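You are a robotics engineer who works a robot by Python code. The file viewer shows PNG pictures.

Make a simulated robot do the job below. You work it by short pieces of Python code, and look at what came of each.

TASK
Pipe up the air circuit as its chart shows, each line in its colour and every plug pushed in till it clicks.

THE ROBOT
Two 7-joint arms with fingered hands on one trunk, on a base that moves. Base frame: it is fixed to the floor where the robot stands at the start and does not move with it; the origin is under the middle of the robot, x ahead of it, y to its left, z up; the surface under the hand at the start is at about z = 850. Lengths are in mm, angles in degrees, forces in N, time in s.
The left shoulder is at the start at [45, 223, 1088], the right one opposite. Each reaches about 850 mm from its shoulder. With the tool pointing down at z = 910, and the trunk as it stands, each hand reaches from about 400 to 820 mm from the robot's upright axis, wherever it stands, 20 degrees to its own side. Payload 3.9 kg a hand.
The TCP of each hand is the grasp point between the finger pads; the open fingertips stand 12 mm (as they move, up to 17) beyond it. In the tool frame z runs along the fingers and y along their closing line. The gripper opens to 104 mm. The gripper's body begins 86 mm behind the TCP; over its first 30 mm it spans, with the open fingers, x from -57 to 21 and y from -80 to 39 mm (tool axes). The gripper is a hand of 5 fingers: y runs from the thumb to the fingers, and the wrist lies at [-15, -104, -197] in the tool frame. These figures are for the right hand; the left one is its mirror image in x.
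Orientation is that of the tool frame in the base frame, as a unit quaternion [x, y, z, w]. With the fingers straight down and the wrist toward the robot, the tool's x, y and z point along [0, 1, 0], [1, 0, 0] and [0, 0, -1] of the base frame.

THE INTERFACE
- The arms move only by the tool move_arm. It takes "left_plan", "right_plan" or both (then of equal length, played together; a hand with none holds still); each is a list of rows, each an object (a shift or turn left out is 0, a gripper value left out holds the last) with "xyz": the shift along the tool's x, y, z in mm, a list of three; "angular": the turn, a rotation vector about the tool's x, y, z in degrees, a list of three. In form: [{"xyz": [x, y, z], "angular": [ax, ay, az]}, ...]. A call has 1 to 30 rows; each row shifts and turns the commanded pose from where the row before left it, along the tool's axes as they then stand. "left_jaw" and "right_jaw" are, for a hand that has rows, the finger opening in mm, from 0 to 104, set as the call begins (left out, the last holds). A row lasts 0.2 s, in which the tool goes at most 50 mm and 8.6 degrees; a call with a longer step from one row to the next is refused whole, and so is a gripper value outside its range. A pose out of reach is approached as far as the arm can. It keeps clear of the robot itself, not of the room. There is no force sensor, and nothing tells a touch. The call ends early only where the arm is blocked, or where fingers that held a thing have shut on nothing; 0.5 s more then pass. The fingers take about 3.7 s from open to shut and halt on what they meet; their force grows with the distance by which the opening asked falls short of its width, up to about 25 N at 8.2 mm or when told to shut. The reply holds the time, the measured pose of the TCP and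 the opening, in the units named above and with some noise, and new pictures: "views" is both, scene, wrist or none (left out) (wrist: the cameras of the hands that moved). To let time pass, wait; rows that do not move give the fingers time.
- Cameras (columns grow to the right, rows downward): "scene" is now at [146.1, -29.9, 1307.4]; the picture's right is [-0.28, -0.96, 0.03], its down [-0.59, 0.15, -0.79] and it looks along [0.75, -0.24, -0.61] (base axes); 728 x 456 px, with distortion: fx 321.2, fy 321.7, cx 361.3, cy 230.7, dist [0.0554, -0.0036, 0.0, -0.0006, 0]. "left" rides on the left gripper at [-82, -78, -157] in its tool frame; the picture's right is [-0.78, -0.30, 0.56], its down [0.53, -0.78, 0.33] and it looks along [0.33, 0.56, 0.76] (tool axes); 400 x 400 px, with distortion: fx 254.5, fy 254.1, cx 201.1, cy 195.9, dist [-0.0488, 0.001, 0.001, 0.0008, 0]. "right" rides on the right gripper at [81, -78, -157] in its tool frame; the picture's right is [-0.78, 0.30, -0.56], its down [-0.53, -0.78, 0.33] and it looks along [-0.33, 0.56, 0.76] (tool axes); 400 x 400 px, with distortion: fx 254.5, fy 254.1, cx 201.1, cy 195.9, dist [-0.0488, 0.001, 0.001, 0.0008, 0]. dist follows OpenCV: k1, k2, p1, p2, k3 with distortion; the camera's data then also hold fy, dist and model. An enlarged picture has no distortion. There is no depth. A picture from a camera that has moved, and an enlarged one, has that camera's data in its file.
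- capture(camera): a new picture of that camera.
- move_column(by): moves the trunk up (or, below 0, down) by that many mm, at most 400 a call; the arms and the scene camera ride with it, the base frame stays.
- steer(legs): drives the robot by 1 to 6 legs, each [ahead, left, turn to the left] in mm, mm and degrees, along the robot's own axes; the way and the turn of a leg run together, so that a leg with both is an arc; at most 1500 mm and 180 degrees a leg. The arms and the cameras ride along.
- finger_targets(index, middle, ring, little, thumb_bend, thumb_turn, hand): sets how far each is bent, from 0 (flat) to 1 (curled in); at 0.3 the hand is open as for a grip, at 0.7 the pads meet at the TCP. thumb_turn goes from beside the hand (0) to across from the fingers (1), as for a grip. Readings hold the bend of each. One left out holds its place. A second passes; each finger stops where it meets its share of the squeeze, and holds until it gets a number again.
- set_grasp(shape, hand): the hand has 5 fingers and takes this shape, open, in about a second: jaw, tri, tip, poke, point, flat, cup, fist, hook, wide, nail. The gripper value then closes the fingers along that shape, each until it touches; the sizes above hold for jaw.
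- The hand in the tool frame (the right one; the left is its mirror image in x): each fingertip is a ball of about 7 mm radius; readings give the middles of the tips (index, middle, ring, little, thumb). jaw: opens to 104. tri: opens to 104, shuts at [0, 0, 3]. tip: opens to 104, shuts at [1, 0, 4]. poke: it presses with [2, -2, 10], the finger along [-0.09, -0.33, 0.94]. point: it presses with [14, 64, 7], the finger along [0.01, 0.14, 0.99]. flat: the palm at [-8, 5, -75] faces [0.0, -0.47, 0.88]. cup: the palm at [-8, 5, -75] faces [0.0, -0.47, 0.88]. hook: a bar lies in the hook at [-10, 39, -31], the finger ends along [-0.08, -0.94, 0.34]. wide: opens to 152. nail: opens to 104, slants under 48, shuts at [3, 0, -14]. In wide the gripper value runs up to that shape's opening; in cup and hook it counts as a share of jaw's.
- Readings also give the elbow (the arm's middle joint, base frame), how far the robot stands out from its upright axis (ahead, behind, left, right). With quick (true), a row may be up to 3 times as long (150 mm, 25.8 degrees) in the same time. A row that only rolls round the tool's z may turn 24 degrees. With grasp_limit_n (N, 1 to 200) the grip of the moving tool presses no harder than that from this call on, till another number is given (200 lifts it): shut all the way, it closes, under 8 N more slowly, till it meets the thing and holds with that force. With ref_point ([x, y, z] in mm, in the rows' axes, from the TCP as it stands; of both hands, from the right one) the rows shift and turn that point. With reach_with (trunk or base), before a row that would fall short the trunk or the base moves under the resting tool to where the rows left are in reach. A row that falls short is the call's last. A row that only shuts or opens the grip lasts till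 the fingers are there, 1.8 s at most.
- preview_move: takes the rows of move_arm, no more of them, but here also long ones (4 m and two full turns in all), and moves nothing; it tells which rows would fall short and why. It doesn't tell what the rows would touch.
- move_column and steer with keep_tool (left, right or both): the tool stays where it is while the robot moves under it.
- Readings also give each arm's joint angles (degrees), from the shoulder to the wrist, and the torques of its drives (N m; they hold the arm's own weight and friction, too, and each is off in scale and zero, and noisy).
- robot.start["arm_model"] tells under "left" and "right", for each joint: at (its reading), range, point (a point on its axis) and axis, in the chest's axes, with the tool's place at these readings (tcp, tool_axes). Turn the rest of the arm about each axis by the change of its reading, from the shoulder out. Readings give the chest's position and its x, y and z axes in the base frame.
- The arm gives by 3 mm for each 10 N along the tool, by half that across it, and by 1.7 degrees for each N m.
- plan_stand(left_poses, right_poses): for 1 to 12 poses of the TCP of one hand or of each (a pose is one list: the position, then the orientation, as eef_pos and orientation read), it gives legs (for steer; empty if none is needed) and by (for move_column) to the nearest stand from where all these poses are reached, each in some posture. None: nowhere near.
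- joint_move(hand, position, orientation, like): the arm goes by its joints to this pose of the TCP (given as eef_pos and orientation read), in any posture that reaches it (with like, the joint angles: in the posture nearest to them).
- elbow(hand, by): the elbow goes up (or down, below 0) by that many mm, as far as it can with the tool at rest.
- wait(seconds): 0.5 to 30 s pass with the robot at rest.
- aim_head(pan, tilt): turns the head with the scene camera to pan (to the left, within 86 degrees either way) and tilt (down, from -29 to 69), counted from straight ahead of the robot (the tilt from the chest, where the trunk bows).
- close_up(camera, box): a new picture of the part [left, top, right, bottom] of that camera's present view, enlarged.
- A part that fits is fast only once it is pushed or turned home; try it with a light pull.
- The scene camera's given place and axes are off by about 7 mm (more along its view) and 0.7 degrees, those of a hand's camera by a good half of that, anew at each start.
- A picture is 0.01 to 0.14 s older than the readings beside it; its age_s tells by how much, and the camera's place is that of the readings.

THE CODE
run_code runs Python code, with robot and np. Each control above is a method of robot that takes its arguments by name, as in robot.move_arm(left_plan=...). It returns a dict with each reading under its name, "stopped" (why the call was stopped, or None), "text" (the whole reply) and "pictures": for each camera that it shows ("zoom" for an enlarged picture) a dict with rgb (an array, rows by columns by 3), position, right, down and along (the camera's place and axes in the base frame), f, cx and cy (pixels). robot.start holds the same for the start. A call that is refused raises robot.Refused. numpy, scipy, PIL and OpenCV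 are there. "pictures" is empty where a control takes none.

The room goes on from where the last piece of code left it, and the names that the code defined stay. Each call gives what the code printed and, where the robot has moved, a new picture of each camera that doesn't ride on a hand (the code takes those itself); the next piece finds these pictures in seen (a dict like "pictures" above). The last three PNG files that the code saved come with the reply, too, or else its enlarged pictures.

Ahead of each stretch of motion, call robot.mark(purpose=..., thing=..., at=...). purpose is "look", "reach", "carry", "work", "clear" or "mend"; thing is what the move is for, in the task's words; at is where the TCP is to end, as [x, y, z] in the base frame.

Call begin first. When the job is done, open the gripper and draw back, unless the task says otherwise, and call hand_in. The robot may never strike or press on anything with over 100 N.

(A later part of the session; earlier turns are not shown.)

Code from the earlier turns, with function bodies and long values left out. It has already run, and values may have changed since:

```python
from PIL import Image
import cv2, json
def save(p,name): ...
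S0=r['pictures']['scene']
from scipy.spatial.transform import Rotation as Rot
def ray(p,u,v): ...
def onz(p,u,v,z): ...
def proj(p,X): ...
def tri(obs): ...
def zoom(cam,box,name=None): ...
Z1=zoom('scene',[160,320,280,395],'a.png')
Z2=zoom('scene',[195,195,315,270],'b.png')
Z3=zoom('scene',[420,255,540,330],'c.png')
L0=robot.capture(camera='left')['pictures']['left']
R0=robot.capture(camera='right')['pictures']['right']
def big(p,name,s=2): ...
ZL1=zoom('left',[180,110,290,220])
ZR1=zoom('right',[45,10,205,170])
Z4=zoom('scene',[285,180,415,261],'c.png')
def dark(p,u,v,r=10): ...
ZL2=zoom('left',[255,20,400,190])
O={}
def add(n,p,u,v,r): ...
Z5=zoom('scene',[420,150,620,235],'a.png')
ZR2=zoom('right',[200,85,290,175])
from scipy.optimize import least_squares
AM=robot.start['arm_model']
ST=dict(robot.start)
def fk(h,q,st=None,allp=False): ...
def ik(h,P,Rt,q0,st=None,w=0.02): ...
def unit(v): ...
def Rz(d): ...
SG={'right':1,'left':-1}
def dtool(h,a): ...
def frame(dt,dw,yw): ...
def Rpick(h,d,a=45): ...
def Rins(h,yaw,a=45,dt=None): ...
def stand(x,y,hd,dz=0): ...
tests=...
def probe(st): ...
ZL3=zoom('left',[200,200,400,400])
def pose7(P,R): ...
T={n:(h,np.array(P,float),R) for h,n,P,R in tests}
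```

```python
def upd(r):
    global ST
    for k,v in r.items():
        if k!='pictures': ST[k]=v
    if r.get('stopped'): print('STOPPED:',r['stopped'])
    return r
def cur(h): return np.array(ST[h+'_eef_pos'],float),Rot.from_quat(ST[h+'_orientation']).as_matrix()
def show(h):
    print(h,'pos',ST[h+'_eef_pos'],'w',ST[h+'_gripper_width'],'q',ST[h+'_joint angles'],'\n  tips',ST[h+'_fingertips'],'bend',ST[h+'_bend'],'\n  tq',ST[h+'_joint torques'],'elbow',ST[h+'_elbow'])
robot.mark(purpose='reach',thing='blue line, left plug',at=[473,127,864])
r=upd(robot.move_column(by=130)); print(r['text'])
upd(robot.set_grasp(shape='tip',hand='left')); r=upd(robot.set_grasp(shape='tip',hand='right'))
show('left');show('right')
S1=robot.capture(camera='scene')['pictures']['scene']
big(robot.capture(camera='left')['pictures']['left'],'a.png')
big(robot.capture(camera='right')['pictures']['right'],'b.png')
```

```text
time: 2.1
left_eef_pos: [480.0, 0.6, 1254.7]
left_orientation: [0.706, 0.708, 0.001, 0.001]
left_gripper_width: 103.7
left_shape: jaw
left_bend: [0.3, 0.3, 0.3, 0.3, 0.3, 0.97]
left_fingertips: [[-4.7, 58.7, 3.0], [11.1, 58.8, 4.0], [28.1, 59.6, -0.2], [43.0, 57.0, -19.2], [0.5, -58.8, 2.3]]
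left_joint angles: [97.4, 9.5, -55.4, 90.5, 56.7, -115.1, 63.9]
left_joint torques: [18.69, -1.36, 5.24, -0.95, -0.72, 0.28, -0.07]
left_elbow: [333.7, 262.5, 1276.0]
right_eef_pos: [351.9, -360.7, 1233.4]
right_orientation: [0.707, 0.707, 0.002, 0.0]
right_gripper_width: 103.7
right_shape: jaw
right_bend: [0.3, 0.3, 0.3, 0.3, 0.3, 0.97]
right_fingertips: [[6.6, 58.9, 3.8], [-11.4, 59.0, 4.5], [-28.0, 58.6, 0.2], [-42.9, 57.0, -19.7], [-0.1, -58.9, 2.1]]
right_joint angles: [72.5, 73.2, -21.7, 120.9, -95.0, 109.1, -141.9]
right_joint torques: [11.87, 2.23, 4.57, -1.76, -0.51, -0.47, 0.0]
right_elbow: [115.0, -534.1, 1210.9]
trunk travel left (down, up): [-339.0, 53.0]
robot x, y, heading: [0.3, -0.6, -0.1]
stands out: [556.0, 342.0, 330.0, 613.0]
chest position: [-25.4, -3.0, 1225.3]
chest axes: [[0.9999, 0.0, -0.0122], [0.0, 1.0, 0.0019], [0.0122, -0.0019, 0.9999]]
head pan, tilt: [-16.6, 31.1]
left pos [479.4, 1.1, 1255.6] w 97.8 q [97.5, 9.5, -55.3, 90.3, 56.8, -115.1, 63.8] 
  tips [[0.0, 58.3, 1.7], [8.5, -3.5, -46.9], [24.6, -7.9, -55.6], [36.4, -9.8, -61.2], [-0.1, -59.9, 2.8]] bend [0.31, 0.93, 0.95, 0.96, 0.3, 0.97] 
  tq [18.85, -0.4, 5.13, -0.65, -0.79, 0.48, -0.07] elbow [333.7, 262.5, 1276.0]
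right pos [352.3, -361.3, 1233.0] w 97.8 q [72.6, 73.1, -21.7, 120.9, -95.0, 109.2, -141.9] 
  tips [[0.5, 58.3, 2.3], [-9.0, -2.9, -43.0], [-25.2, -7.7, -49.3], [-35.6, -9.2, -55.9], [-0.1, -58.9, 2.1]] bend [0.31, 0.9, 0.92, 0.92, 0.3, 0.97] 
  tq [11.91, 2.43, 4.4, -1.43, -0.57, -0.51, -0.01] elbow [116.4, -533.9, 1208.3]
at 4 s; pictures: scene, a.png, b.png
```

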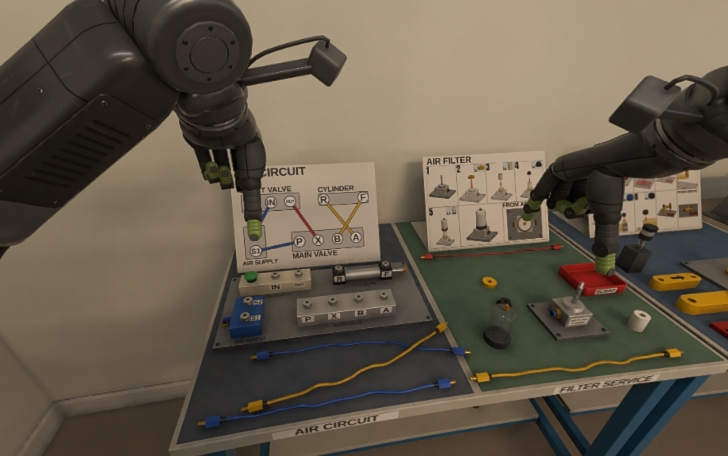

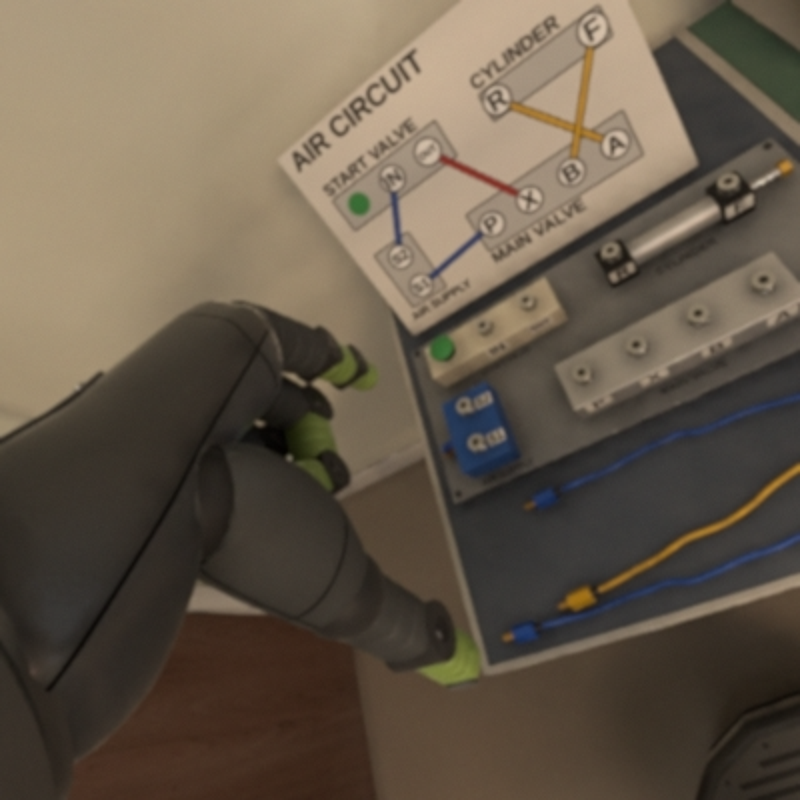

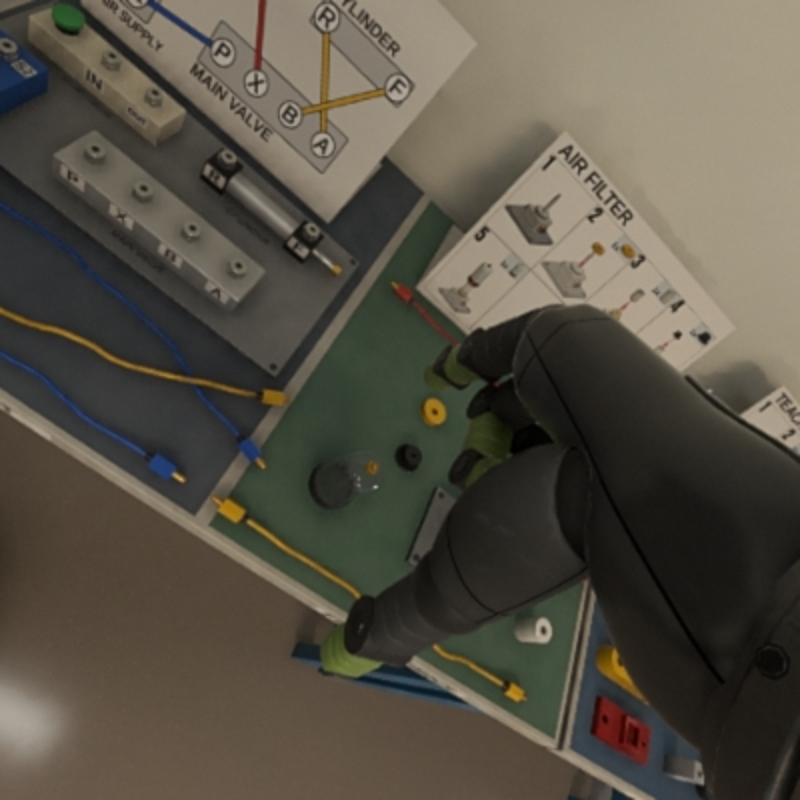

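```python
from scipy import ndimage as ni
CAL={c:np.zeros(6) for c in ('scene','left','right')}
def corr(p,cam=None,x=None):
    cam=cam or p['cam']; x=CAL[cam] if x is None else x
    R=np.c_[p['right'],p['down'],p['along']]; U,_,V=np.linalg.svd(R); R=U@V
    q=dict(p); q['position']=p['position']+R@x[:3]; R2=R@cv2.Rodrigues(np.radians(x[3:6]))[0]
    q['right'],q['down'],q['along']=R2.T; return q
def cap(cam):
    r=robot.capture(camera=cam); p=r['pictures'][cam]; p['cam']=cam; return p
def zat(cam,X,mag=6,base=None):
    b=base or cap(cam); u,v=proj(corr(b),X); H,W=b['rgb'].shape[:2]; w,h=W/mag/2,H/mag/2
    if not(0<u<W and 0<v<H): return None
    u=np.clip(u,w,W-w); v=np.clip(v,h,H-h)
    p=zoom(cam,[u-w,v-h,u+w,v+h]); p['cam']=cam; return p
def findhole(p,X,tol=14):
    c=corr(p); u,v=proj(c,X); s=p['f']/((np.array(X)-c['position'])@c['along']); r=3.3*s
    g=np.log(p['rgb'].astype(float).mean(2)+10)
    d=cv2.GaussianBlur(g,(0,0),r*0.55)-cv2.GaussianBlur(g,(0,0),r*1.1)
    yy,xx=np.mgrid[:g.shape[0],:g.shape[1]]; d[(xx-u)**2+(yy-v)**2>(tol*s)**2]=9
    v0,u0=np.unravel_index(d.argmin(),d.shape)
    a,b,n=dark(p,u0,v0,max(3,int(round(r)))); return a,b,n/(np.pi*r*r),d.min()
def sheet(items,name,n=5,sz=200):
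    ims=[]
    for p,u,v,lab,half in items:
        M=np.array([[sz/2/half,0,sz/2-u*sz/2/half],[0,sz/2/half,sz/2-v*sz/2/half]])
        im=cv2.warpAffine(p['rgb'],M,(sz,sz),flags=cv2.INTER_CUBIC); cv2.drawMarker(im,(sz//2,sz//2),(255,0,0),0,8); cv2.putText(im,lab,(2,14),0,0.5,(255,255,0)); ims.append(im)
    while len(ims)%n: ims.append(ims[0]*0)
    Image.fromarray(np.vstack([np.hstack(ims[i:i+n]) for i in range(0,len(ims),n)])).save(name)
for p in (S0,Z1,Z2,Z3,Z4,Z5,S1): p['cam']='scene'
for p in (ZL1,ZL2,ZL3,L0): p['cam']='left'
for p in (ZR1,ZR2,R0): p['cam']='right'
OBS=[(n,p,u,v,p['cam']+'0') for n in O for p,u,v in O[n]]
PT={n:onz(O[n][0][0],O[n][0][1],O[n][0][2],915) for n in O}
def grab(cam,names,grp,tol=14,items=None):
    b=cap(cam); out=[]
    for n in names:
        p=zat(cam,PT[n],base=b)
        if p is None: continue
        try: u,v,a,d=findhole(p,PT[n],tol)
        except Exception as e: print(n,'fail'); continue
        out.append((n,p,u,v,grp))
        if items is not None: items.append((p,u,v,f'{cam[0]} {n} {a:.2f} {d:.2f}',14*p['f']/np.linalg.norm(PT[n]-p['position'])))
    return out
it=[]; new=[]
for cam in ('scene','left','right'): new+=grab(cam,list(PT),cam+'1',items=it)
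sheet(it,'a.png',n=6,sz=160)
for o in new[10:14]: print(o[1]['position'],o[1]['along'])
```

```text
[ 402.5  -80.4 1410.5] [ 0.56  0.34 -0.76]
[ 402.5  -80.4 1410.5] [ 0.56  0.34 -0.76]
[ 402.5  -80.4 1410.5] [ 0.56  0.34 -0.76]
[ 402.5  -80.4 1410.5] [ 0.56  0.34 -0.76]
at 9 s; pictures: a.png
```

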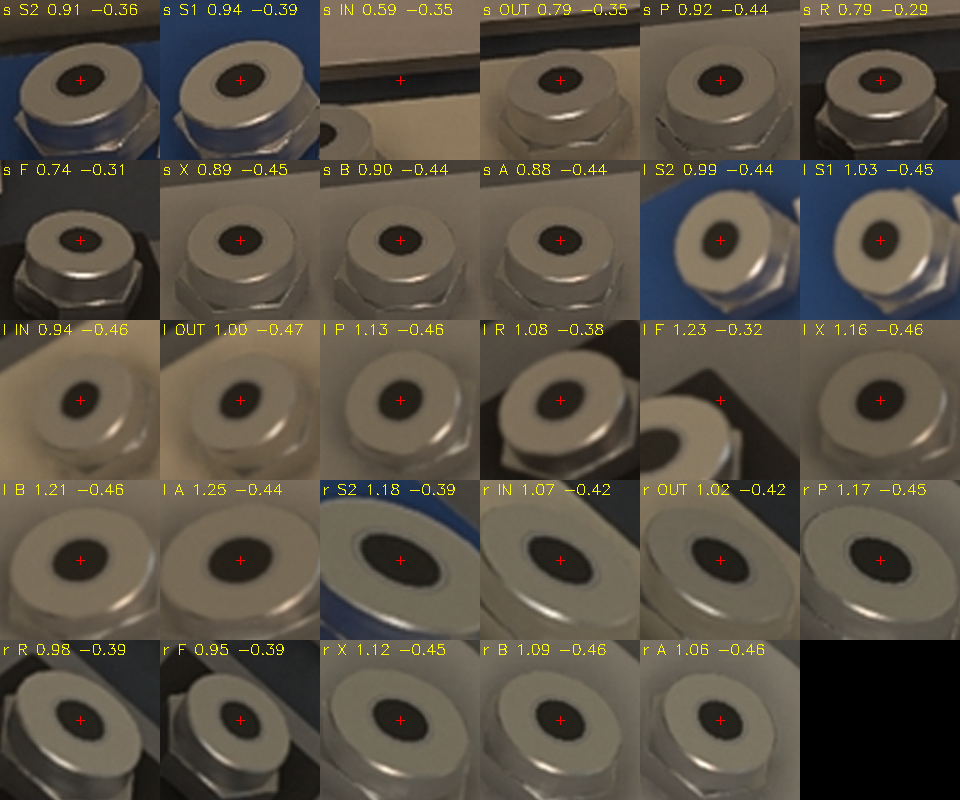

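```python
OBS+=[o for o in new if (o[0],o[4]) not in (('IN','scene1'),('F','left1'))]
print(repr(new[10][1]['along']*1e4))
GR={}
def BA(verbose=True):
    names=sorted({o[0] for o in OBS}); grps=sorted({o[4] for o in OBS}); cams=list(CAL)
    x0=np.r_[np.concatenate([CAL[c] for c in cams]),np.concatenate([PT[n] for n in names]),np.zeros(6*len(grps))]
    ci=np.array([cams.index(o[1]['cam']) for o in OBS]); pi=np.array([names.index(o[0]) for o in OBS]); gi=np.array([grps.index(o[4]) for o in OBS])
    Rs=[];Ps=[];ms=[]
    for n,p,u,v,g in OBS:
        c=corr(p,x=np.zeros(6)); R=np.c_[c['right'],c['down'],c['along']]; o,d=ray(c,u,v); Rs.append(R);Ps.append(o);ms.append(R.T@d)
    Rs=np.array(Rs);Ps=np.array(Ps);ms=np.array(ms); k=18+3*len(names)
    sg=np.array([[4,4,6,.45,.45,.45],[2.5,2.5,3.5,.25,.25,.25],[2.5,2.5,3.5,.25,.25,.25]])
    def res(x):
        C=x[:18].reshape(3,6); P=x[18:k].reshape(-1,3); G=x[k:].reshape(-1,6)
        e=C[ci]+G[gi]; c=np.einsum('nji,nj->ni',Rs,P[pi]-Ps)-e[:,:3]
        c=Rot.from_rotvec(-np.radians(e[:,3:])).apply(c); D=np.linalg.norm(c,axis=1,keepdims=True)
        return (c/D-ms)*D,C,G
    def f(x):
        r,C,G=res(x); return np.r_[r.ravel()/0.15,(C/sg).ravel(),(G/[.3,.3,.3,.06,.06,.06]).ravel()]
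    s=least_squares(f,x0,loss='soft_l1',f_scale=3); r,C,G=res(s.x); sd=np.sqrt(np.diag(np.linalg.inv(s.jac.T@s.jac)))
    for i,c in enumerate(cams): CAL[c]=C[i].copy()
    for i,n in enumerate(names): PT[n]=s.x[18+3*i:21+3*i].copy()
    for i,g in enumerate(grps): GR[g]=G[i].copy()
    if verbose:
        for i,c in enumerate(cams): print(c,C[i],sd[6*i:6*i+6])
        for i,n in enumerate(names): print(n,PT[n],sd[18+3*i:21+3*i])
        for i,g in enumerate(grps): print(g,G[i],'rms',np.sqrt((r[gi==i]**2).sum(1).mean()).round(2))
BA()
```

```text
array([ 5575.,  3357., -7594.])
scene [-0.17  4.48  2.66  0.29 -0.7  -1.04] [2.   1.85 2.26 0.15 0.17 0.16]
left [ 2.73 -1.59 -1.    0.22 -0.14  0.18] [1.95 1.83 2.22 0.15 0.14 0.16]
right [-1.49 -2.   -4.3  -0.23 -0.27 -0.02] [1.83 1.81 2.34 0.17 0.15 0.16]
A [ 642.58 -245.22  908.76] [2.39 2.23 2.69]
B [ 649.02 -183.68  908.71] [2.37 2.24 2.67]
F [ 758.28 -290.14  908.64] [2.62 2.42 2.92]
IN [788.45   5.7  908.91] [2.67 2.5  2.94]
OUT [782.36 -53.86 908.86] [2.61 2.46 2.9 ]
P [661.46 -61.5  908.82] [2.39 2.28 2.68]
R [ 771.7  -160.07  908.65] [2.56 2.42 2.87]
S1 [657.54  76.46 909.02] [2.48 2.35 2.73]
S2 [707.08  71.33 908.96] [2.56 2.42 2.82]
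X [ 655.38 -121.09  908.78] [2.37 2.25 2.66]
left0 [ 0.16  0.07  0.25  0.01 -0.    0.08] rms 0.06
left1 [-0.12 -0.09 -0.26  0.   -0.01 -0.06] rms 0.07
right0 [ 0.18 -0.08 -0.    0.01  0.06  0.03] rms 0.03
right1 [-0.2   0.05 -0.03 -0.03 -0.07 -0.03] rms 0.04
scene0 [ 0.    0.02 -0.12  0.01 -0.01  0.  ] rms 0.04
scene1 [-0.    0.    0.13 -0.    0.   -0.02] rms 0.03
at 9 s; pictures: none, as the robot has not moved
```

```python
def crop(p,X,half_mm=35,sz=400):
    # virtual pinhole view looking at X, from the (corrected) camera, base z up
    c=corr(p); o=c['position']; al=unit(np.array(X)-o); ri=unit(np.cross(al,[0,0,1.])); dn=np.cross(al,ri)
    f=sz/2/half_mm*np.linalg.norm(np.array(X)-o)
    K=np.array([[c['f'],0,c['cx']],[0,c.get('fy',c['f']),c['cy']],[0,0,1]]); Kv=np.array([[f,0,sz/2],[0,f,sz/2],[0,0,1]])
    H=K@np.c_[c['right'],c['down'],c['along']].T@np.c_[ri,dn,al]@np.linalg.inv(Kv)
    im=cv2.warpPerspective(p['rgb'],H,(sz,sz),flags=cv2.INTER_CUBIC|cv2.WARP_INVERSE_MAP)
    return dict(rgb=im,position=o,right=ri,down=dn,along=al,f=f,cx=sz/2,cy=sz/2,cam=p['cam'],src=p)
def look(cam,X,half=35,sz=400):
    b=cap(cam); c=corr(b); rel=np.array(X)-c['position']; D=rel@c['along']
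    if D<20: return None
    cs=D/np.linalg.norm(rel); mag=min(6,b['rgb'].shape[0]/(2.3*half*b['f']/D/cs))
    p=zat(cam,X,max(mag,1.01),b)
    return None if p is None else crop(p,X,half,sz)
def row(ims,name,n=3):
    ims=[i['rgb'] if isinstance(i,dict) else i for i in ims if i is not None]; n=min(n,len(ims))
    while len(ims)%n: ims.append(ims[0]*0)
    Image.fromarray(np.vstack([np.hstack(ims[i:i+n]) for i in range(0,len(ims),n)])).save(name)
gL=onz(corr(Z1),157,213,857); gR=onz(corr(Z3),257,400,857); print(gL,gR)
VL=[look(c,gL) for c in ('scene','left')]; VR=[look(c,gR) for c in ('scene','right')]
row(VL+VR,'a.png',2)
```

```text
[467.6  129.62 857.  ] [ 423.45 -299.16  857.  ]
at 11 s; pictures: a.png
```

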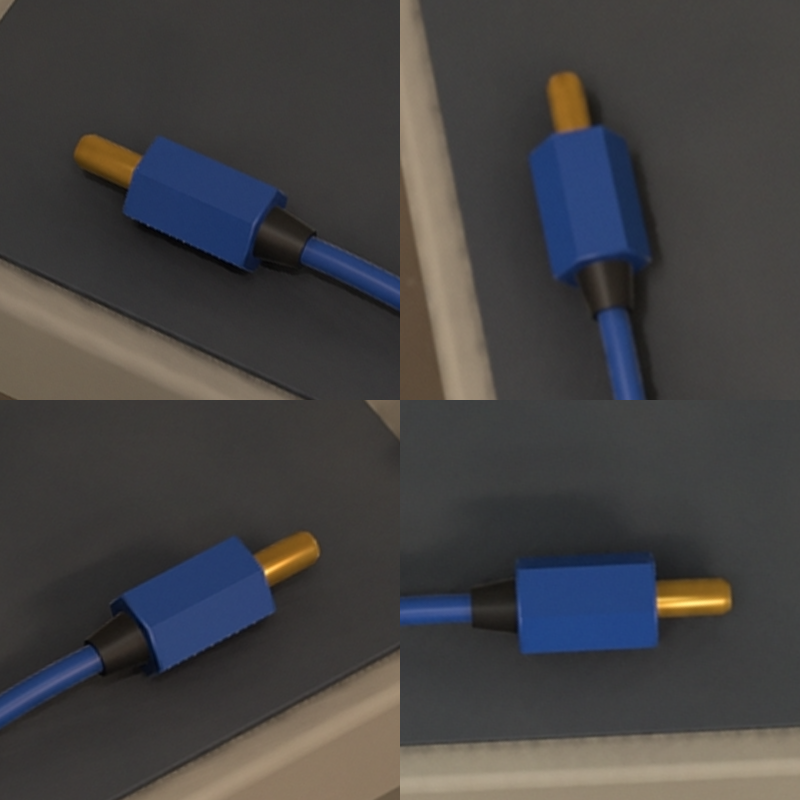

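```python
DIM=np.array([8.4,12.0,3.1,13.5])
def pparts(C,R,dim=None):
    rc,hl,rs,ls=DIM if dim is None else dim
    def ring(r,z,n): a=np.arange(n)*2*np.pi/n; return np.c_[r*np.cos(a),r*np.sin(a),np.full(n,z)]
    parts=[np.r_[ring(rc,-hl,6),ring(rc,hl,6)],np.r_[ring(rs,hl,20),ring(rs,hl+ls-1.3,20),ring(rs-0.9,hl+ls,20)],np.r_[ring(4.8,-hl,12),ring(3.4,-hl-8,12)]]
    return [p@R.T+C for p in parts]
def pj(v,X):
    X=np.atleast_2d(X)-v['position']; z=X@v['along']; return np.c_[v['f']*(X@v['right'])/z+v['cx'],v['f']*(X@v['down'])/z+v['cy']]
def masks(v,col):
    im=cv2.GaussianBlur(v['rgb'].astype(np.float32),(0,0),0.7); r,g,b=im[...,0],im[...,1],im[...,2]; s=r+g+b+12
    brass=((r-b)/s>0.27)&(g<0.9*r)&(g>0.48*r)
    body={'blue':(b-r)/s>0.15,'yellow':brass,'red':((r-g)/s>0.22)&(g<0.48*r)}[col]
    green=((g-b)/s>0.17)&(g>0.9*r)
    brass=ni.binary_fill_holes(ni.binary_closing(brass,iterations=2))
    return body,brass,green
def Rd(d,up=(0,0,1.)):
    d=unit(d); up=np.array(up,float)
    if abs(d@up)>0.9: up=np.array([1.,0,0])
    x=unit(np.cross(up,d)); return np.c_[x,np.cross(d,x),d]
def fitplug(views,C,R,col,fitdim=False,zfix=None,rng=(5,4,3,2,1.5,1,1,1),pw=0.02):
    views=[v for v in views if v is not None]; Ms=[masks(v,col) for v in views]; C=np.array(C,float); dim=DIM.copy()
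    for rg in rng:
        cons=[]
        for v,(mb,ms,mg) in zip(views,Ms):
            s=v['f']/((C-v['position'])@v['along']); P2=[pj(v,p) for p in pparts(C,R,dim)]
            H=[cv2.convexHull(p.astype(np.float32),returnPoints=False).ravel() for p in P2]
            for k in (0,1):
                m=(mb,ms)[k].astype(np.float32); cen=P2[k].mean(0)
                for i,j in zip(H[k],np.roll(H[k],-1)):
                    a,b=P2[k][i],P2[k][j]; L=np.linalg.norm(b-a)
                    if L<0.3*s: continue
                    n=np.array([b[1]-a[1],a[0]-b[0]])/L; n*=np.sign(n@(a-cen)); N=max(1,int(L/s/0.9))
                    for t in (np.arange(N)+.5)/N:
                        q=a+(b-a)*t
                        if any(cv2.pointPolygonTest(P2[o][H[o]].astype(np.float32),(float(q[0]),float(q[1])),True)>-0.6*s for o in range(3) if o!=k): continue
                        ts=np.arange(-rg*s-3,rg*s+3,0.5); pts=q+ts[:,None]*n
                        val=ni.map_coordinates(m,[pts[:,1],pts[:,0]],order=1,mode='nearest')
                        e=np.where((val[:-1]>=.5)&(val[1:]<.5))[0]
                        if not len(e): continue
                        e=e[np.argmin(np.abs(ts[e]))]; pe=pts[e]+n*0.25
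                        po=pe+np.array([[.3],[.7],[1.1]])*s*n
                        if ni.map_coordinates(mg.astype(np.uint8),[po[:,1],po[:,0]],order=0).sum()>=2: continue
                        cons.append((v,k,i,j,t,pe,n/s))
        def f(x):
            R2=R@cv2.Rodrigues(x[3:6]/20)[0]; dm=dim+(x[6:] if fitdim else 0); pp=pparts(C+x[:3],R2,dm)
            P={id(v):[pj(v,p) for p in pp[:2]] for v in views}
            r=[(P[id(v)][k][i]*(1-t)+P[id(v)][k][j]*t-pe)@n for v,k,i,j,t,pe,n in cons]
            ex=[] if zfix is None else [(C[2]+x[2]-zfix)*30,R2[2,2]*300]
            return np.r_[r,x*pw,ex]
        so=least_squares(f,np.zeros(10 if fitdim else 6),loss='cauchy' if rg<2.5 else 'soft_l1',f_scale=max(0.25,rg/5),max_nfev=15); x=so.x
        C=C+x[:3]; R=R@cv2.Rodrigues(x[3:6]/20)[0]
        if fitdim: dim=dim+x[6:]
    r=so.fun[:len(cons)]; print('fit C',C,'d',R[:,2].round(3).tolist(),'n',[sum(c[0] is v for c in cons) for v in views],'med',np.median(np.abs(r)).round(2),dim if fitdim else '')
    return C,R
def over(v,C=None,R=None,pts=(),circ=()):
    if v is None: return None
    im=v['rgb'].copy()
    if C is not None:
        for p in pparts(C,R): cv2.polylines(im,[(cv2.convexHull(pj(v,p).astype(np.float32))*16).astype(np.int32)],True,(255,255,255),1,cv2.LINE_AA,4)
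    for X in pts: cv2.drawMarker(im,tuple(int(round(a)) for a in pj(v,X)[0]),(255,0,255),0,9)
    for X,r in circ: cv2.circle(im,tuple(int(round(a)) for a in pj(v,X)[0]),int(r*v['f']/((X-v['position'])@v['along'])),(0,255,255),1,cv2.LINE_AA)
    return im
CL,RL=fitplug(VL,gL,Rd([.13,1,0]),'blue',True); CR,RR=fitplug(VR,gR,Rd([-.13,-1,0]),'blue',True)
row([over(v,CL,RL) for v in VL]+[over(v,CR,RR) for v in VR],'a.png',2)
```

```text
fit C [465.01 127.76 860.17] d [0.106, 0.994, 0.003] n [95, 98] med 0.08 [ 8.84 11.64  2.95 13.22]
fit C [ 423.39 -296.78  856.79] d [-0.104, -0.995, 0.005] n [94, 105] med 0.09 [ 8.87 12.26  2.96 13.15]
at 11 s; pictures: a.png
```

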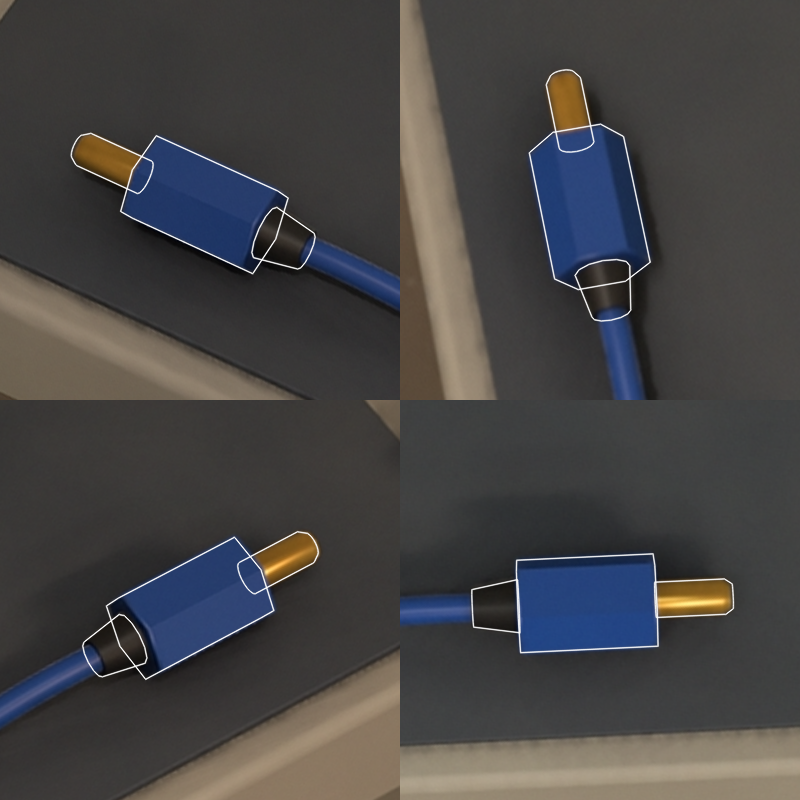

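```python
DIM[:]=[8.85,12,3.0,13.1]
def addplug(name,views,C,R,col,tag):
    PT.setdefault(name,C.copy())
    for v in views:
        c,_=fitplug([v],C,R,col,pw=0.1); u,w=proj(corr(v['src']),c); OBS.append((name,v['src'],u,w,v['cam']+tag))
addplug('b2L',VL,CL,RL,'blue','1'); addplug('b2R',VR,CR,RR,'blue','1')
addplug('b2L',[crop(Z1,CL)],CL,RL,'blue','0'); addplug('b2R',[crop(Z3,CR)],CR,RR,'blue','0')
BA()
CH0=dict(ST)
def stand(x,y,hd,dz=0):
    c=np.array(CH0['chest position'])+[0,0,dz]
    return {'chest position':Rz(hd)@c+[x,y,0],'chest axes':(Rz(hd)@np.array(CH0['chest axes']).T).T}
SEED={'left':np.array([60,30,-60,90,40,-80,60.]),'right':np.array([60,30,-60,90,-130,80,-120.])}
def probe(st,tests):
    for h,n,P,R in tests:
        q,e=ik(h,np.array(P,float),R,SEED[h],st); print('  ',h,n,q.round(0),round(e,1),fk(h,q,st,True)[2][3].round(0))
A0=50
ts=[('left','b2L',CL,Rpick('left',RL[:,2],A0)),('right','b2R',CR,Rpick('right',RR[:,2],A0)),('left','S2',PT['S2']+[0,0,18],Rins('left',-6,A0)),('right','IN',PT['IN']+[0,0,18],Rins('right',-6,A0)),('right','IN-25',PT['IN']+[0,0,18],Rins('right',-25,A0))]
for s in [(100,-20,-6),(140,-20,-6),(140,20,-6),(120,-40,0)]:
    print(s); probe(stand(*s),ts)
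print(robot.plan_stand(left_poses=[pose7(t[2],t[3]) for t in ts if t[0]=='left'],right_poses=[pose7(t[2],t[3]) for t in ts if t[0]=='right'])['text'])
```

```text
fit C [471.   130.27 850.72] d [0.093, 0.995, 0.03] n [97] med 0.07 
fit C [465.74 130.17 853.94] d [0.105, 0.994, -0.005] n [94] med 0.1 
fit C [ 429.44 -302.44  845.92] d [-0.116, -0.993, 0.018] n [99] med 0.06 
fit C [ 423.83 -296.67  855.3 ] d [-0.078, -0.994, -0.074] n [98] med 0.08 
fit C [472.17 130.83 850.51] d [0.072, 0.997, 0.038] n [99] med 0.06 
fit C [ 432.23 -306.4   843.03] d [-0.135, -0.99, 0.039] n [97] med 0.05 
scene [-0.19  4.99  2.81  0.32 -0.72 -1.02] [1.98 1.79 2.18 0.14 0.16 0.16]
left [ 2.74 -1.51 -0.8   0.23 -0.16  0.17] [1.94 1.81 2.2  0.14 0.14 0.16]
right [-1.46 -1.87 -4.22 -0.21 -0.28 -0.02] [1.81 1.78 2.28 0.16 0.15 0.16]
A [ 642.94 -245.14  908.38] [2.34 2.22 2.6 ]
B [ 649.34 -183.55  908.37] [2.33 2.22 2.59]
F [ 758.7  -290.07  908.3 ] [2.55 2.4  2.82]
IN [788.68   5.91 908.79] [2.6  2.48 2.87]
OUT [782.61 -53.68 908.73] [2.55 2.44 2.83]
P [661.71 -61.31 908.59] [2.34 2.26 2.61]
R [ 772.03 -159.92  908.42] [2.51 2.4  2.79]
S1 [657.75  76.66 908.85] [2.43 2.33 2.66]
S2 [707.26  71.52 908.86] [2.5  2.39 2.75]
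X [ 655.67 -120.93  908.49] [2.33 2.24 2.59]
b2L [465.24 127.76 859.94] [2.33 2.25 2.59]
b2R [ 421.84 -295.95  859.6 ] [2.23 2.11 2.49]
left0 [ 0.17  0.07  0.27  0.01 -0.    0.08] rms 0.07
left1 [-0.13 -0.09 -0.28 -0.   -0.   -0.07] rms 0.06
right0 [ 0.16 -0.08  0.02  0.01  0.05  0.03] rms 0.03
right1 [-0.19  0.05 -0.05 -0.02 -0.07 -0.03] rms 0.04
scene0 [ 0.04  0.03 -0.16  0.01 -0.02 -0.  ] rms 0.04
scene1 [-0.04 -0.    0.17 -0.01  0.01 -0.01] rms 0.04
(100, -20, -6)
   left b2L [  77.   24. -120.  122.   31. -113.   93.] 0.0 [ 442.  285. 1144.]
   right b2R [  69.   38. -112.  125. -162.  112.  -99.] 0.0 [ 316. -457. 1118.]
   left S2 [ 38.  33. -30.  77.  77. -48.  24.] 0.0 [ 338.  348. 1013.]
   right IN [  61.   -4.  -46.   33. -112.   32. -153.] 0.1 [ 382. -238. 1077.]
   right IN-25 [  55.   -1.  -52.   51. -159.   35.  -95.] 0.0 [ 365. -249. 1047.]
(140, -20, -6)
   left b2L [  83.   16. -130.  127.   40. -113.  108.] 0.0 [ 496.  244. 1169.]
   right b2R [  77.   34. -127.  131. -156.  113.  -84.] 0.0 [ 381. -440. 1148.]
   left S2 [ 33.  39. -33.  88.  75. -44.  32.] 0.0 [ 351.  380. 1014.]
   right IN [  55.    5.  -53.   55. -124.   34. -133.] 0.0 [ 401. -286. 1045.]
   right IN-25 [  56.    8.  -66.   66. -162.   40.  -77.] 0.1 [ 400. -298. 1048.]
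(140, 20, -6)
   left b2L [  83.    9. -128.  121.   46. -113.  109.] 0.0 [ 500.  242. 1168.]
   right b2R [  78.   43. -128.  132. -162.  108.  -89.] 0.0 [ 348. -439. 1158.]
   left S2 [ 37.  37. -40.  88.  70. -41.  39.] 0.0 [ 367.  407. 1017.]
   right IN [  54.    9.  -50.   57. -119.   36. -138.] 0.0 [ 393. -271. 1041.]
   right IN-25 [  48.    8.  -49.   70. -161.   42.  -95.] 0.0 [ 373. -260. 1012.]
(120, -40, 0)
   left b2L [  19.   23.  -61.  123.  -27. -113.   28.] 0.0 [241. 295. 936.]
   right b2R [  80.   32. -129.  130. -149.  113.  -77.] 0.0 [ 410. -427. 1160.]
   left S2 [ 40.  28. -32.  75.  77. -51.  20.] 0.0 [ 332.  329. 1009.]
   right IN [  55.    8.  -52.   55. -126.   33. -128.] 0.0 [ 407. -297. 1047.]
   right IN-25 [  61.   12.  -74.   65. -162.   39.  -65.] 0.1 [ 419. -315. 1072.]
legs: [[225.0, -75.0, 0.0]]
by: 0.0
at 13 s; pictures: scene
```

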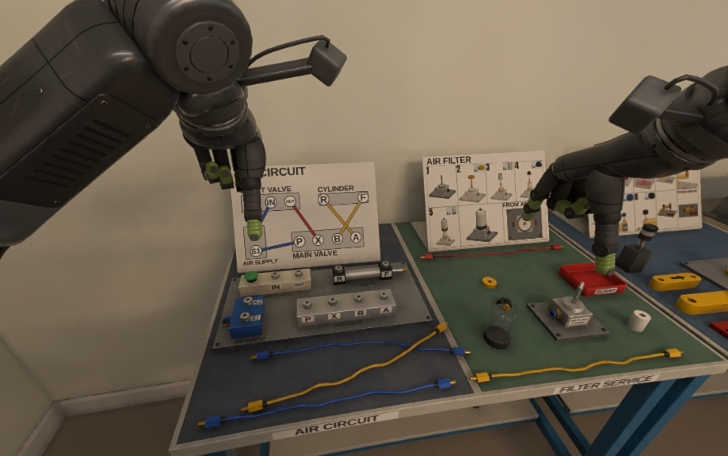

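```python
from scipy.spatial.transform import Slerp
CMD={h:cur(h) for h in ('left','right')}
def dense(h,wps,start=None,rad=0.35):
    W=[start or CMD[h]]+[(np.array(p,float),R) for p,R in wps]
    return W
def interp(A,B,t):
    return A[0]+(B[0]-A[0])*t, A[1]@cv2.Rodrigues(Rot.from_matrix(A[1].T@B[1]).as_rotvec()*t)[0]
def cost(A,B,v,w): return max(np.linalg.norm(B[0]-A[0])/v,np.degrees(Rot.from_matrix(A[1].T@B[1]).magnitude())/w)
def curve(h,wps,v,w,start=None,blend=30):
    W=dense(h,wps,start); pts=[W[0]]
    for i in range(1,len(W)-1):
        t0=min(.45,blend/max(np.linalg.norm(W[i][0]-W[i-1][0]),1e-3)); t1=min(.45,blend/max(np.linalg.norm(W[i+1][0]-W[i][0]),1e-3))
        a=interp(W[i],W[i-1],t0); b=interp(W[i],W[i+1],t1)
        for t in np.linspace(0,1,9): pts.append(interp(interp(a,W[i],t),interp(W[i],b,t),t))
    pts.append(W[-1]); s=np.r_[0,np.cumsum([cost(a,b,v,w)+1e-9 for a,b in zip(pts,pts[1:])])]
    return pts,s
def sample(pts,s,n):
    wt=np.ones(n)
    if n>=3: wt[0]=wt[-1]=0.5
    out=[]
    for x in np.cumsum(wt)/wt.sum()*s[-1]:
        i=min(np.searchsorted(s,x,'right')-1,len(s)-2); out.append(interp(pts[i],pts[i+1],min(1,(x-s[i])/(s[i+1]-s[i]))))
    return out
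def torows(A,poses):
    rows=[]
    for B in poses:
        rows.append({'xyz':(A[1].T@(B[0]-A[0])).tolist(),'angular':np.degrees(Rot.from_matrix(A[1].T@B[1]).as_rotvec()).tolist()}); A=B
    return rows
def plan(left=None,right=None,v=35,w=7.5,blend=30,nmin=1):
    cv={h:curve(h,p,v,w,blend=blend) for h,p in (('left',left),('right',right)) if p}
    L=max(c[1][-1] for c in cv.values()); n=max(nmin,int(np.ceil(L)) if L<=2 else int(np.ceil(L))+1)
    return {h:sample(*c,n) for h,c in cv.items()},n
def prev(left=None,right=None,**k):
    P,n=plan(left,right,**k); st=int(np.ceil(n/30))
    r=robot.preview_move(**{h+'_plan':torows(CMD[h],p[::-1][::st][::-1]) for h,p in P.items()}); print(n,r['text']); return r
def err(h):
    p,R=cur(h); return np.r_[p-CMD[h][0],np.degrees(Rot.from_matrix(R@CMD[h][1].T).as_rotvec())]
def go(left=None,right=None,v=35,w=7.5,blend=30,nmin=1,quiet=False,**kw):
    P,n=plan(left,right,v,w,blend,nmin); k=int(np.ceil(n/30)); m=int(np.ceil(n/k))
    for i in range(0,n,m):
        r=upd(robot.move_arm(**{h+'_plan':torows(CMD[h],p[i:i+m]) for h,p in P.items()},**kw))
        for h,p in P.items(): CMD[h]=p[i:i+m][-1]
        bad=r['stopped'] or any(np.linalg.norm(err(h)[:3])>12 or np.linalg.norm(err(h)[3:])>6 for h in P)
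        if bad:
            print(r['text']); print({h:err(h) for h in P})
            for h in P: CMD[h]=cur(h)
            raise RuntimeError('move fell short')
    if not quiet:
        for h in P: print(h,'at',ST[h+'_eef_pos'],'err',err(h),'w',ST[h+'_gripper_width'],'q',ST[h+'_joint angles'])
    return r
probe(stand(0,0,0),ts[:2])
CL=PT['b2L'].copy(); CR=PT['b2R'].copy()
RpL=Rpick('left',RL[:,2],A0); RpR=Rpick('right',RR[:,2],A0)
prev(left=[(CL+[0,0,50],RpL),(CL+[0,0,5],RpL)]); prev(right=[(CR+[0,0,50],RpR),(CR+[0,0,5],RpR)])
prev(left=[(CL+[0,0,50],RpL),(CL+[0,0,5],RpL)],right=[(CR+[0,0,50],RpR),(CR+[0,0,5],RpR)]);
```

```text
left b2L [  60.   20.  -91.   99.   12. -105.   57.] 0.0 [ 284.  317. 1066.]
   right b2R [  66.   45. -101.  112. -162.  101. -111.] 0.0 [ 236. -440. 1120.]
13 every row is in reach
left fingertips at the last pose, as now bent (base frame): [[521.0, 123.0, 864.0], [457.0, 105.0, 907.0], [454.0, 113.0, 924.0], [453.0, 118.0, 935.0], [404.0, 136.0, 864.0]]
12 every row is in reach
right fingertips at the last pose, as now bent (base frame): [[477.0, -302.0, 865.0], [419.0, -271.0, 908.0], [414.0, -278.0, 925.0], [413.0, -282.0, 937.0], [360.0, -290.0, 865.0]]
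13 every row is in reach
left fingertips at the last pose, as now bent (base frame): [[521.0, 123.0, 864.0], [457.0, 105.0, 907.0], [454.0, 113.0, 924.0], [453.0, 118.0, 935.0], [404.0, 136.0, 864.0]]
right fingertips at the last pose, as now bent (base frame): [[478.0, -303.0, 865.0], [420.0, -272.0, 908.0], [414.0, -278.0, 925.0], [414.0, -282.0, 937.0], [360.0, -290.0, 865.0]]
at 15 s; pictures: scene
```

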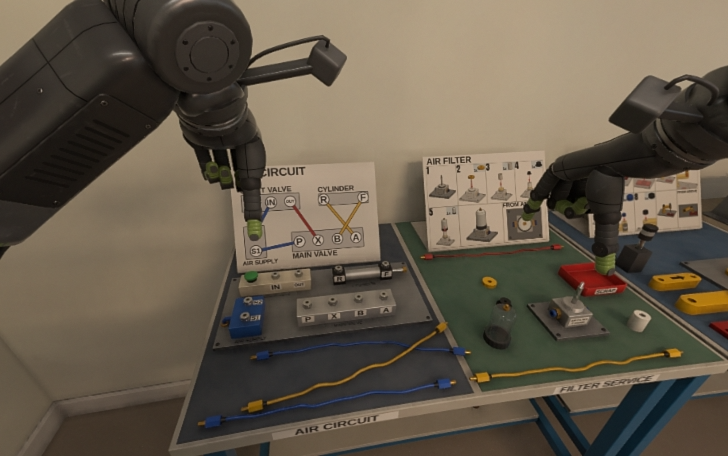

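```python
robot.mark(purpose='reach',thing='the two plugs of the blue line',at=(CL+[0,0,6]).tolist())
go(left=[(CL+[0,0,32]-5*RL[:,2],RpL)],right=[(CR+[0,0,32]-5*RR[:,2],RpR)],left_jaw=34,right_jaw=34)
show('left');show('right')
def tips(h):
    p,R=cur(h); t=np.array(ST[h+'_fingertips']); return t[[0,4]]@R.T+p
VL=[look(c,CL+[0,0,12],45) for c in ('scene','left')]; VR=[look(c,CR+[0,0,12],45) for c in ('scene','right')]
row([over(v,CL,RL,circ=[(t,7) for t in tips('left')]) for v in VL]+[over(v,CR,RR,circ=[(t,7) for t in tips('right')]) for v in VR],'a.png',2)
```

```text
left at [463.2, 124.6, 892.8] err [-1.51  1.81  0.88  0.01  0.22  0.04] w 35.0 q [83.7, 16.5, -113.5, 103.0, 35.8, -100.1, 75.6]
right at [421.8, -289.0, 893.9] err [-0.56  1.98  2.32  0.    0.09 -0.18] w 34.8 q [68.7, 45.6, -97.4, 117.5, -159.1, 106.2, -113.5]
left pos [463.2, 124.6, 892.8] w 35.0 q [83.7, 16.5, -113.5, 103.0, 35.8, -100.1, 75.6] 
  tips [[-0.4, 24.4, 3.6], [8.5, -3.5, -46.9], [25.3, -6.8, -55.1], [36.1, -8.3, -61.7], [-0.3, -25.0, 1.9]] bend [0.56, 0.93, 0.95, 0.96, 0.57, 1.0] 
  tq [18.36, -0.67, 5.49, 0.5, -0.81, -0.56, 0.04] elbow [328.1, 300.0, 1175.1]
right pos [421.8, -289.0, 893.9] w 34.8 q [68.7, 45.6, -97.4, 117.5, -159.1, 106.2, -113.5] 
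  tips [[0.5, 24.3, 4.0], [-9.6, -3.8, -46.5], [-25.4, -6.6, -56.3], [-37.0, -7.9, -61.9], [-0.3, -24.6, 3.1]] bend [0.56, 0.93, 0.95, 0.96, 0.57, 1.0] 
  tq [18.36, 1.83, 5.74, 2.24, -1.04, 0.39, 0.1] elbow [237.3, -443.9, 1131.1]
at 19 s; pictures: scene, a.png
```

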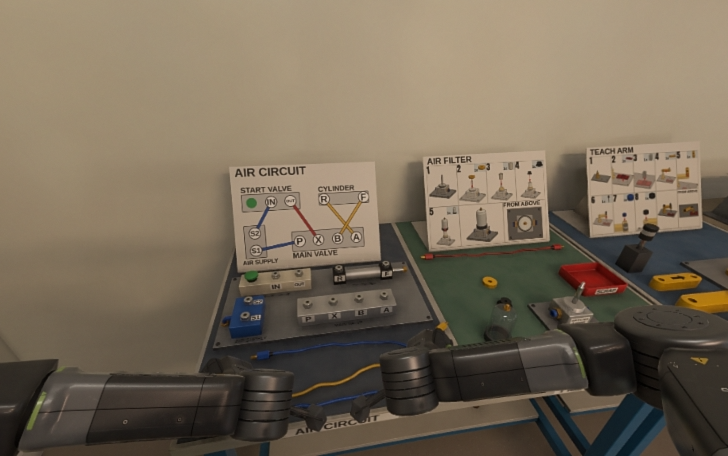

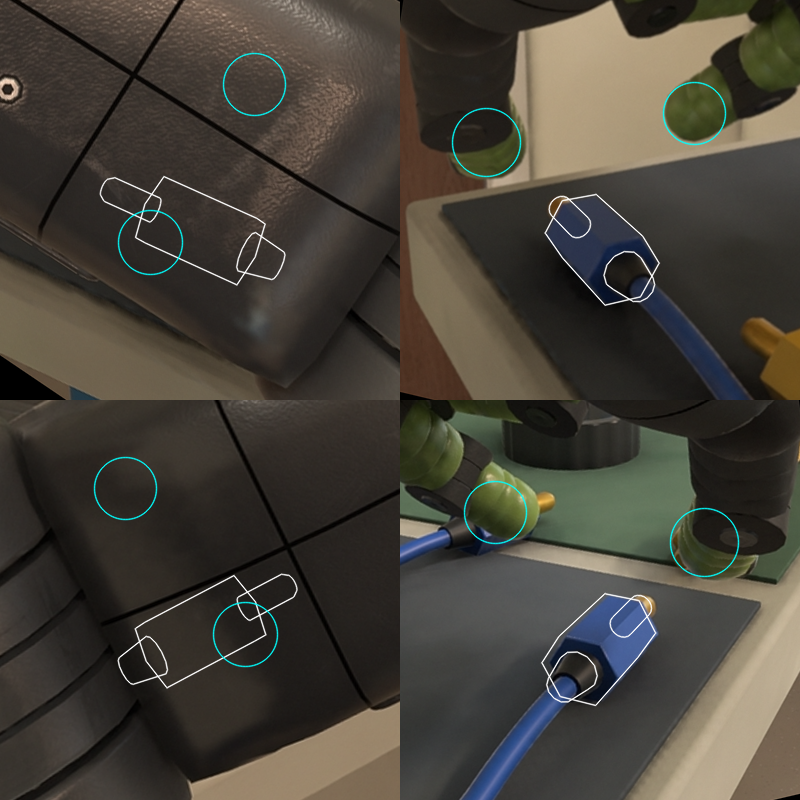

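```python
addplug('b2L',VL[1:],CL,RL,'blue','2'); addplug('b2R',VR[1:],CR,RR,'blue','2')
BA()
CL=PT['b2L'].copy(); CR=PT['b2R'].copy()
for i in range(3):
    r=robot.capture(camera='left'); print([ (k,r[k]) for k in r if k not in('pictures','text')][:6], r['pictures']['left']['position'])
a=look('left',CL+[0,0,22],38,600); b=look('right',CR+[0,0,22],38,600)
row([over(a,CL,RL,circ=[(t,7) for t in tips('left')]),over(b,CR,RR,circ=[(t,7) for t in tips('right')])],'a.png',2)
row([cap('left'),cap('right')],'b.png')
```

```text
fit C [471.22 137.61 853.4 ] d [0.076, 0.996, 0.056] n [52] med 0.14 
fit C [ 423.62 -304.61  855.07] d [-0.1, -0.995, 0.002] n [65] med 0.1 
scene [ 0.12  4.73  2.4   0.26 -0.69 -1.1 ] [1.59 1.42 1.78 0.12 0.15 0.13]
left [ 3.02 -1.28 -1.04  0.18 -0.09  0.16] [1.34 1.56 1.47 0.11 0.12 0.15]
right [-1.25 -2.04 -4.76 -0.3  -0.27 -0.09] [1.3  1.58 1.59 0.13 0.11 0.13]
A [ 642.08 -245.66  908.25] [2.01 1.38 1.31]
B [ 648.48 -184.07  908.16] [2.   1.34 1.26]
F [ 757.95 -290.6   907.97] [2.2  1.56 1.63]
IN [787.96   5.46 908.03] [2.31 1.41 1.55]
OUT [781.87 -54.15 908.06] [2.24 1.42 1.52]
P [660.87 -61.83 908.18] [2.04 1.29 1.26]
R [ 771.28 -160.43  907.9 ] [2.17 1.47 1.51]
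S1 [656.91  76.18 908.27] [2.16 1.25 1.28]
S2 [706.46  71.07 908.18] [2.22 1.3  1.38]
X [ 654.82 -121.45  908.19] [2.01 1.31 1.25]
b2L [464.28 127.2  859.54] [2.06 1.31 1.04]
b2R [ 420.81 -296.52  860.02] [1.96 1.4  0.93]
left0 [0.19 0.07 0.25 0.01 0.   0.08] rms 0.06
left1 [-0.14 -0.1  -0.26  0.   -0.01 -0.07] rms 0.06
left2 [-0.01  0.01 -0.   -0.   -0.    0.  ] rms 0.0
right0 [ 0.16 -0.01  0.   -0.01  0.05  0.02] rms 0.02
right1 [-0.21  0.07 -0.06 -0.03 -0.08 -0.03] rms 0.04
right2 [ 0.03 -0.09  0.02  0.01  0.01  0.  ] rms 0.03
scene0 [ 0.07  0.05 -0.2   0.01 -0.01 -0.  ] rms 0.04
scene1 [-0.07 -0.03  0.21 -0.    0.   -0.01] rms 0.05
[('stopped', None), ('taken', '')] [369.  -28.8 960.8]
[('stopped', None), ('taken', '')] [369.  -28.8 960.8]
[('stopped', None), ('taken', '')] [369.  -28.8 960.8]
at 19 s; pictures: a.png, b.png
```

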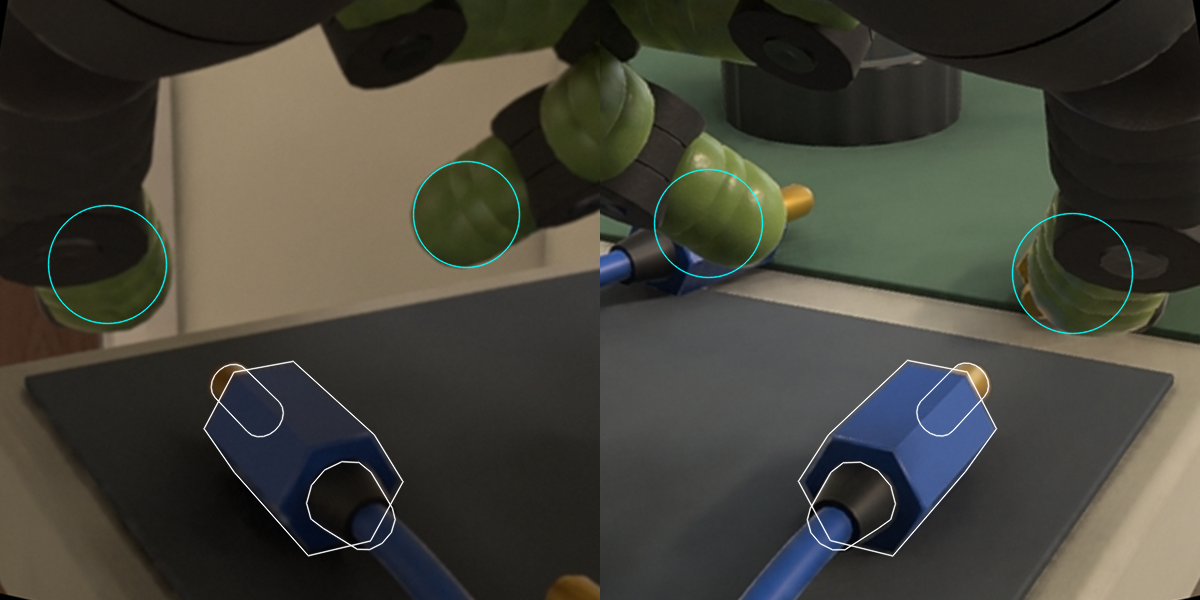

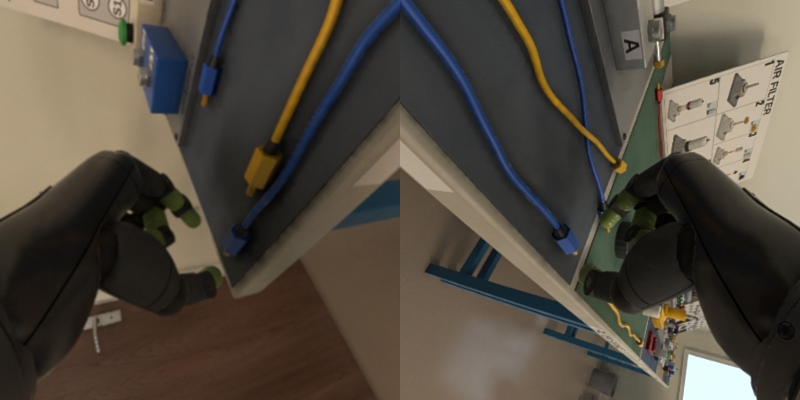

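```python
FIX=[]
def addfix(v,X,du,dv,sig=0.5):
    u,w=pj(v,X)[0]; o,d=ray(v,u+du,w+dv); p=v['src']; uu,vv=proj(corr(p),o+200*d)
    c=corr(p,x=np.zeros(6)); R=np.c_[c['right'],c['down'],c['along']]; o,d=ray(c,uu,vv); FIX.append((p['cam'],R.T@(X-o),R.T@d,sig))
addfix(a,tips('left').mean(0),1,4); addfix(b,tips('right').mean(0),18,-4)
def BA(verbose=True):
    names=sorted({o[0] for o in OBS}); grps=sorted({o[4] for o in OBS}); cams=list(CAL)
    x0=np.r_[np.concatenate([CAL[c] for c in cams]),np.concatenate([PT[n] for n in names]),np.zeros(6*len(grps))]
    ci=np.array([cams.index(o[1]['cam']) for o in OBS]); pi=np.array([names.index(o[0]) for o in OBS]); gi=np.array([grps.index(o[4]) for o in OBS])
    Rs=[];Ps=[];ms=[]
    for n,p,u,v,g in OBS:
        c=corr(p,x=np.zeros(6)); R=np.c_[c['right'],c['down'],c['along']]; o,d=ray(c,u,v); Rs.append(R);Ps.append(o);ms.append(R.T@d)
    Rs=np.array(Rs);Ps=np.array(Ps);ms=np.array(ms); k=18+3*len(names); po=[names.index(n) for n in O]
    sg=np.array([[4,4,6,.6,.6,.6],[2.5,2.5,3.5,.3,.3,.3],[2.5,2.5,3.5,.3,.3,.3]])
    def res(x):
        C=x[:18].reshape(3,6); P=x[18:k].reshape(-1,3); G=x[k:].reshape(-1,6)
        e=C[ci]+G[gi]; c=np.einsum('nji,nj->ni',Rs,P[pi]-Ps)-e[:,:3]
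        c=Rot.from_rotvec(-np.radians(e[:,3:])).apply(c); D=np.linalg.norm(c,axis=1,keepdims=True)
        return (c/D-ms)*D,C,G,P
    def f(x):
        r,C,G,P=res(x); ex=[]
        for cam,X,m,s_ in FIX:
            e=C[cams.index(cam)]; c=cv2.Rodrigues(-np.radians(e[3:]))[0]@(X-e[:3]); ex+=list((c-m*np.linalg.norm(c))/s_)
        return np.r_[r.ravel()/0.15,(C/sg).ravel(),(G/[.3,.3,.3,.08,.08,.08]).ravel(),ex,(P[po,2]-P[po,2].mean())/0.2]
    s=least_squares(f,x0,loss='soft_l1',f_scale=3); r,C,G,P=res(s.x); sd=np.sqrt(np.diag(np.linalg.inv(s.jac.T@s.jac)))
    for i,c in enumerate(cams): CAL[c]=C[i].copy()
    for i,n in enumerate(names): PT[n]=P[i].copy()
    for i,g in enumerate(grps): GR[g]=G[i].copy()
    if verbose:
        for i,c in enumerate(cams): print(c,C[i],sd[6*i:6*i+6])
        for i,n in enumerate(names): print(n,PT[n],sd[18+3*i:21+3*i])
        for i,g in enumerate(grps): print(g,G[i],'rms',np.sqrt((r[gi==i]**2).sum(1).mean()).round(2))
BA()
```

```text
scene [-0.01  5.02  3.54  0.33 -0.82 -1.19] [1.09 0.75 0.85 0.09 0.12 0.09]
left [ 2.66 -1.23 -0.12  0.13 -0.16  0.01] [0.58 0.51 0.71 0.1  0.11 0.11]
right [-1.29 -3.33 -3.63 -0.16 -0.3  -0.21] [0.54 0.57 0.94 0.11 0.1  0.1 ]
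A [ 643.34 -244.16  908.56] [0.73 0.6  0.64]
B [ 649.51 -182.62  908.51] [0.71 0.58 0.64]
F [ 759.05 -288.65  908.52] [0.96 0.76 0.68]
IN [788.18   7.07 908.53] [1.04 0.79 0.68]
OUT [782.3  -52.48 908.54] [0.98 0.75 0.68]
P [661.51 -60.5  908.52] [0.75 0.6  0.64]
R [ 771.96 -158.63  908.47] [0.93 0.72 0.68]
S1 [657.17  77.32 908.54] [0.86 0.69 0.65]
S2 [706.63  72.35 908.55] [0.94 0.74 0.66]
X [ 655.66 -120.06  908.52] [0.72 0.59 0.64]
b2L [464.62 127.65 859.8 ] [0.76 0.73 0.64]
b2R [ 422.65 -295.7   859.95] [0.62 0.57 0.57]
left0 [ 0.12  0.02  0.25  0.02 -0.01  0.07] rms 0.06
left1 [-0.15 -0.1  -0.23  0.   -0.02 -0.07] rms 0.06
left2 [ 0.05  0.01 -0.01 -0.    0.01 -0.  ] rms 0.01
right0 [ 0.09  0.04 -0.03 -0.01  0.05  0.02] rms 0.02
right1 [-0.19  0.1  -0.04 -0.05 -0.1  -0.04] rms 0.06
right2 [ 0.09 -0.1   0.03  0.03  0.02 -0.  ] rms 0.03
scene0 [ 0.06  0.01 -0.22  0.02 -0.01 -0.01] rms 0.04
scene1 [-0.06  0.01  0.23 -0.01 -0.   -0.01] rms 0.05
at 19 s; pictures: none, as the robot has not moved
```

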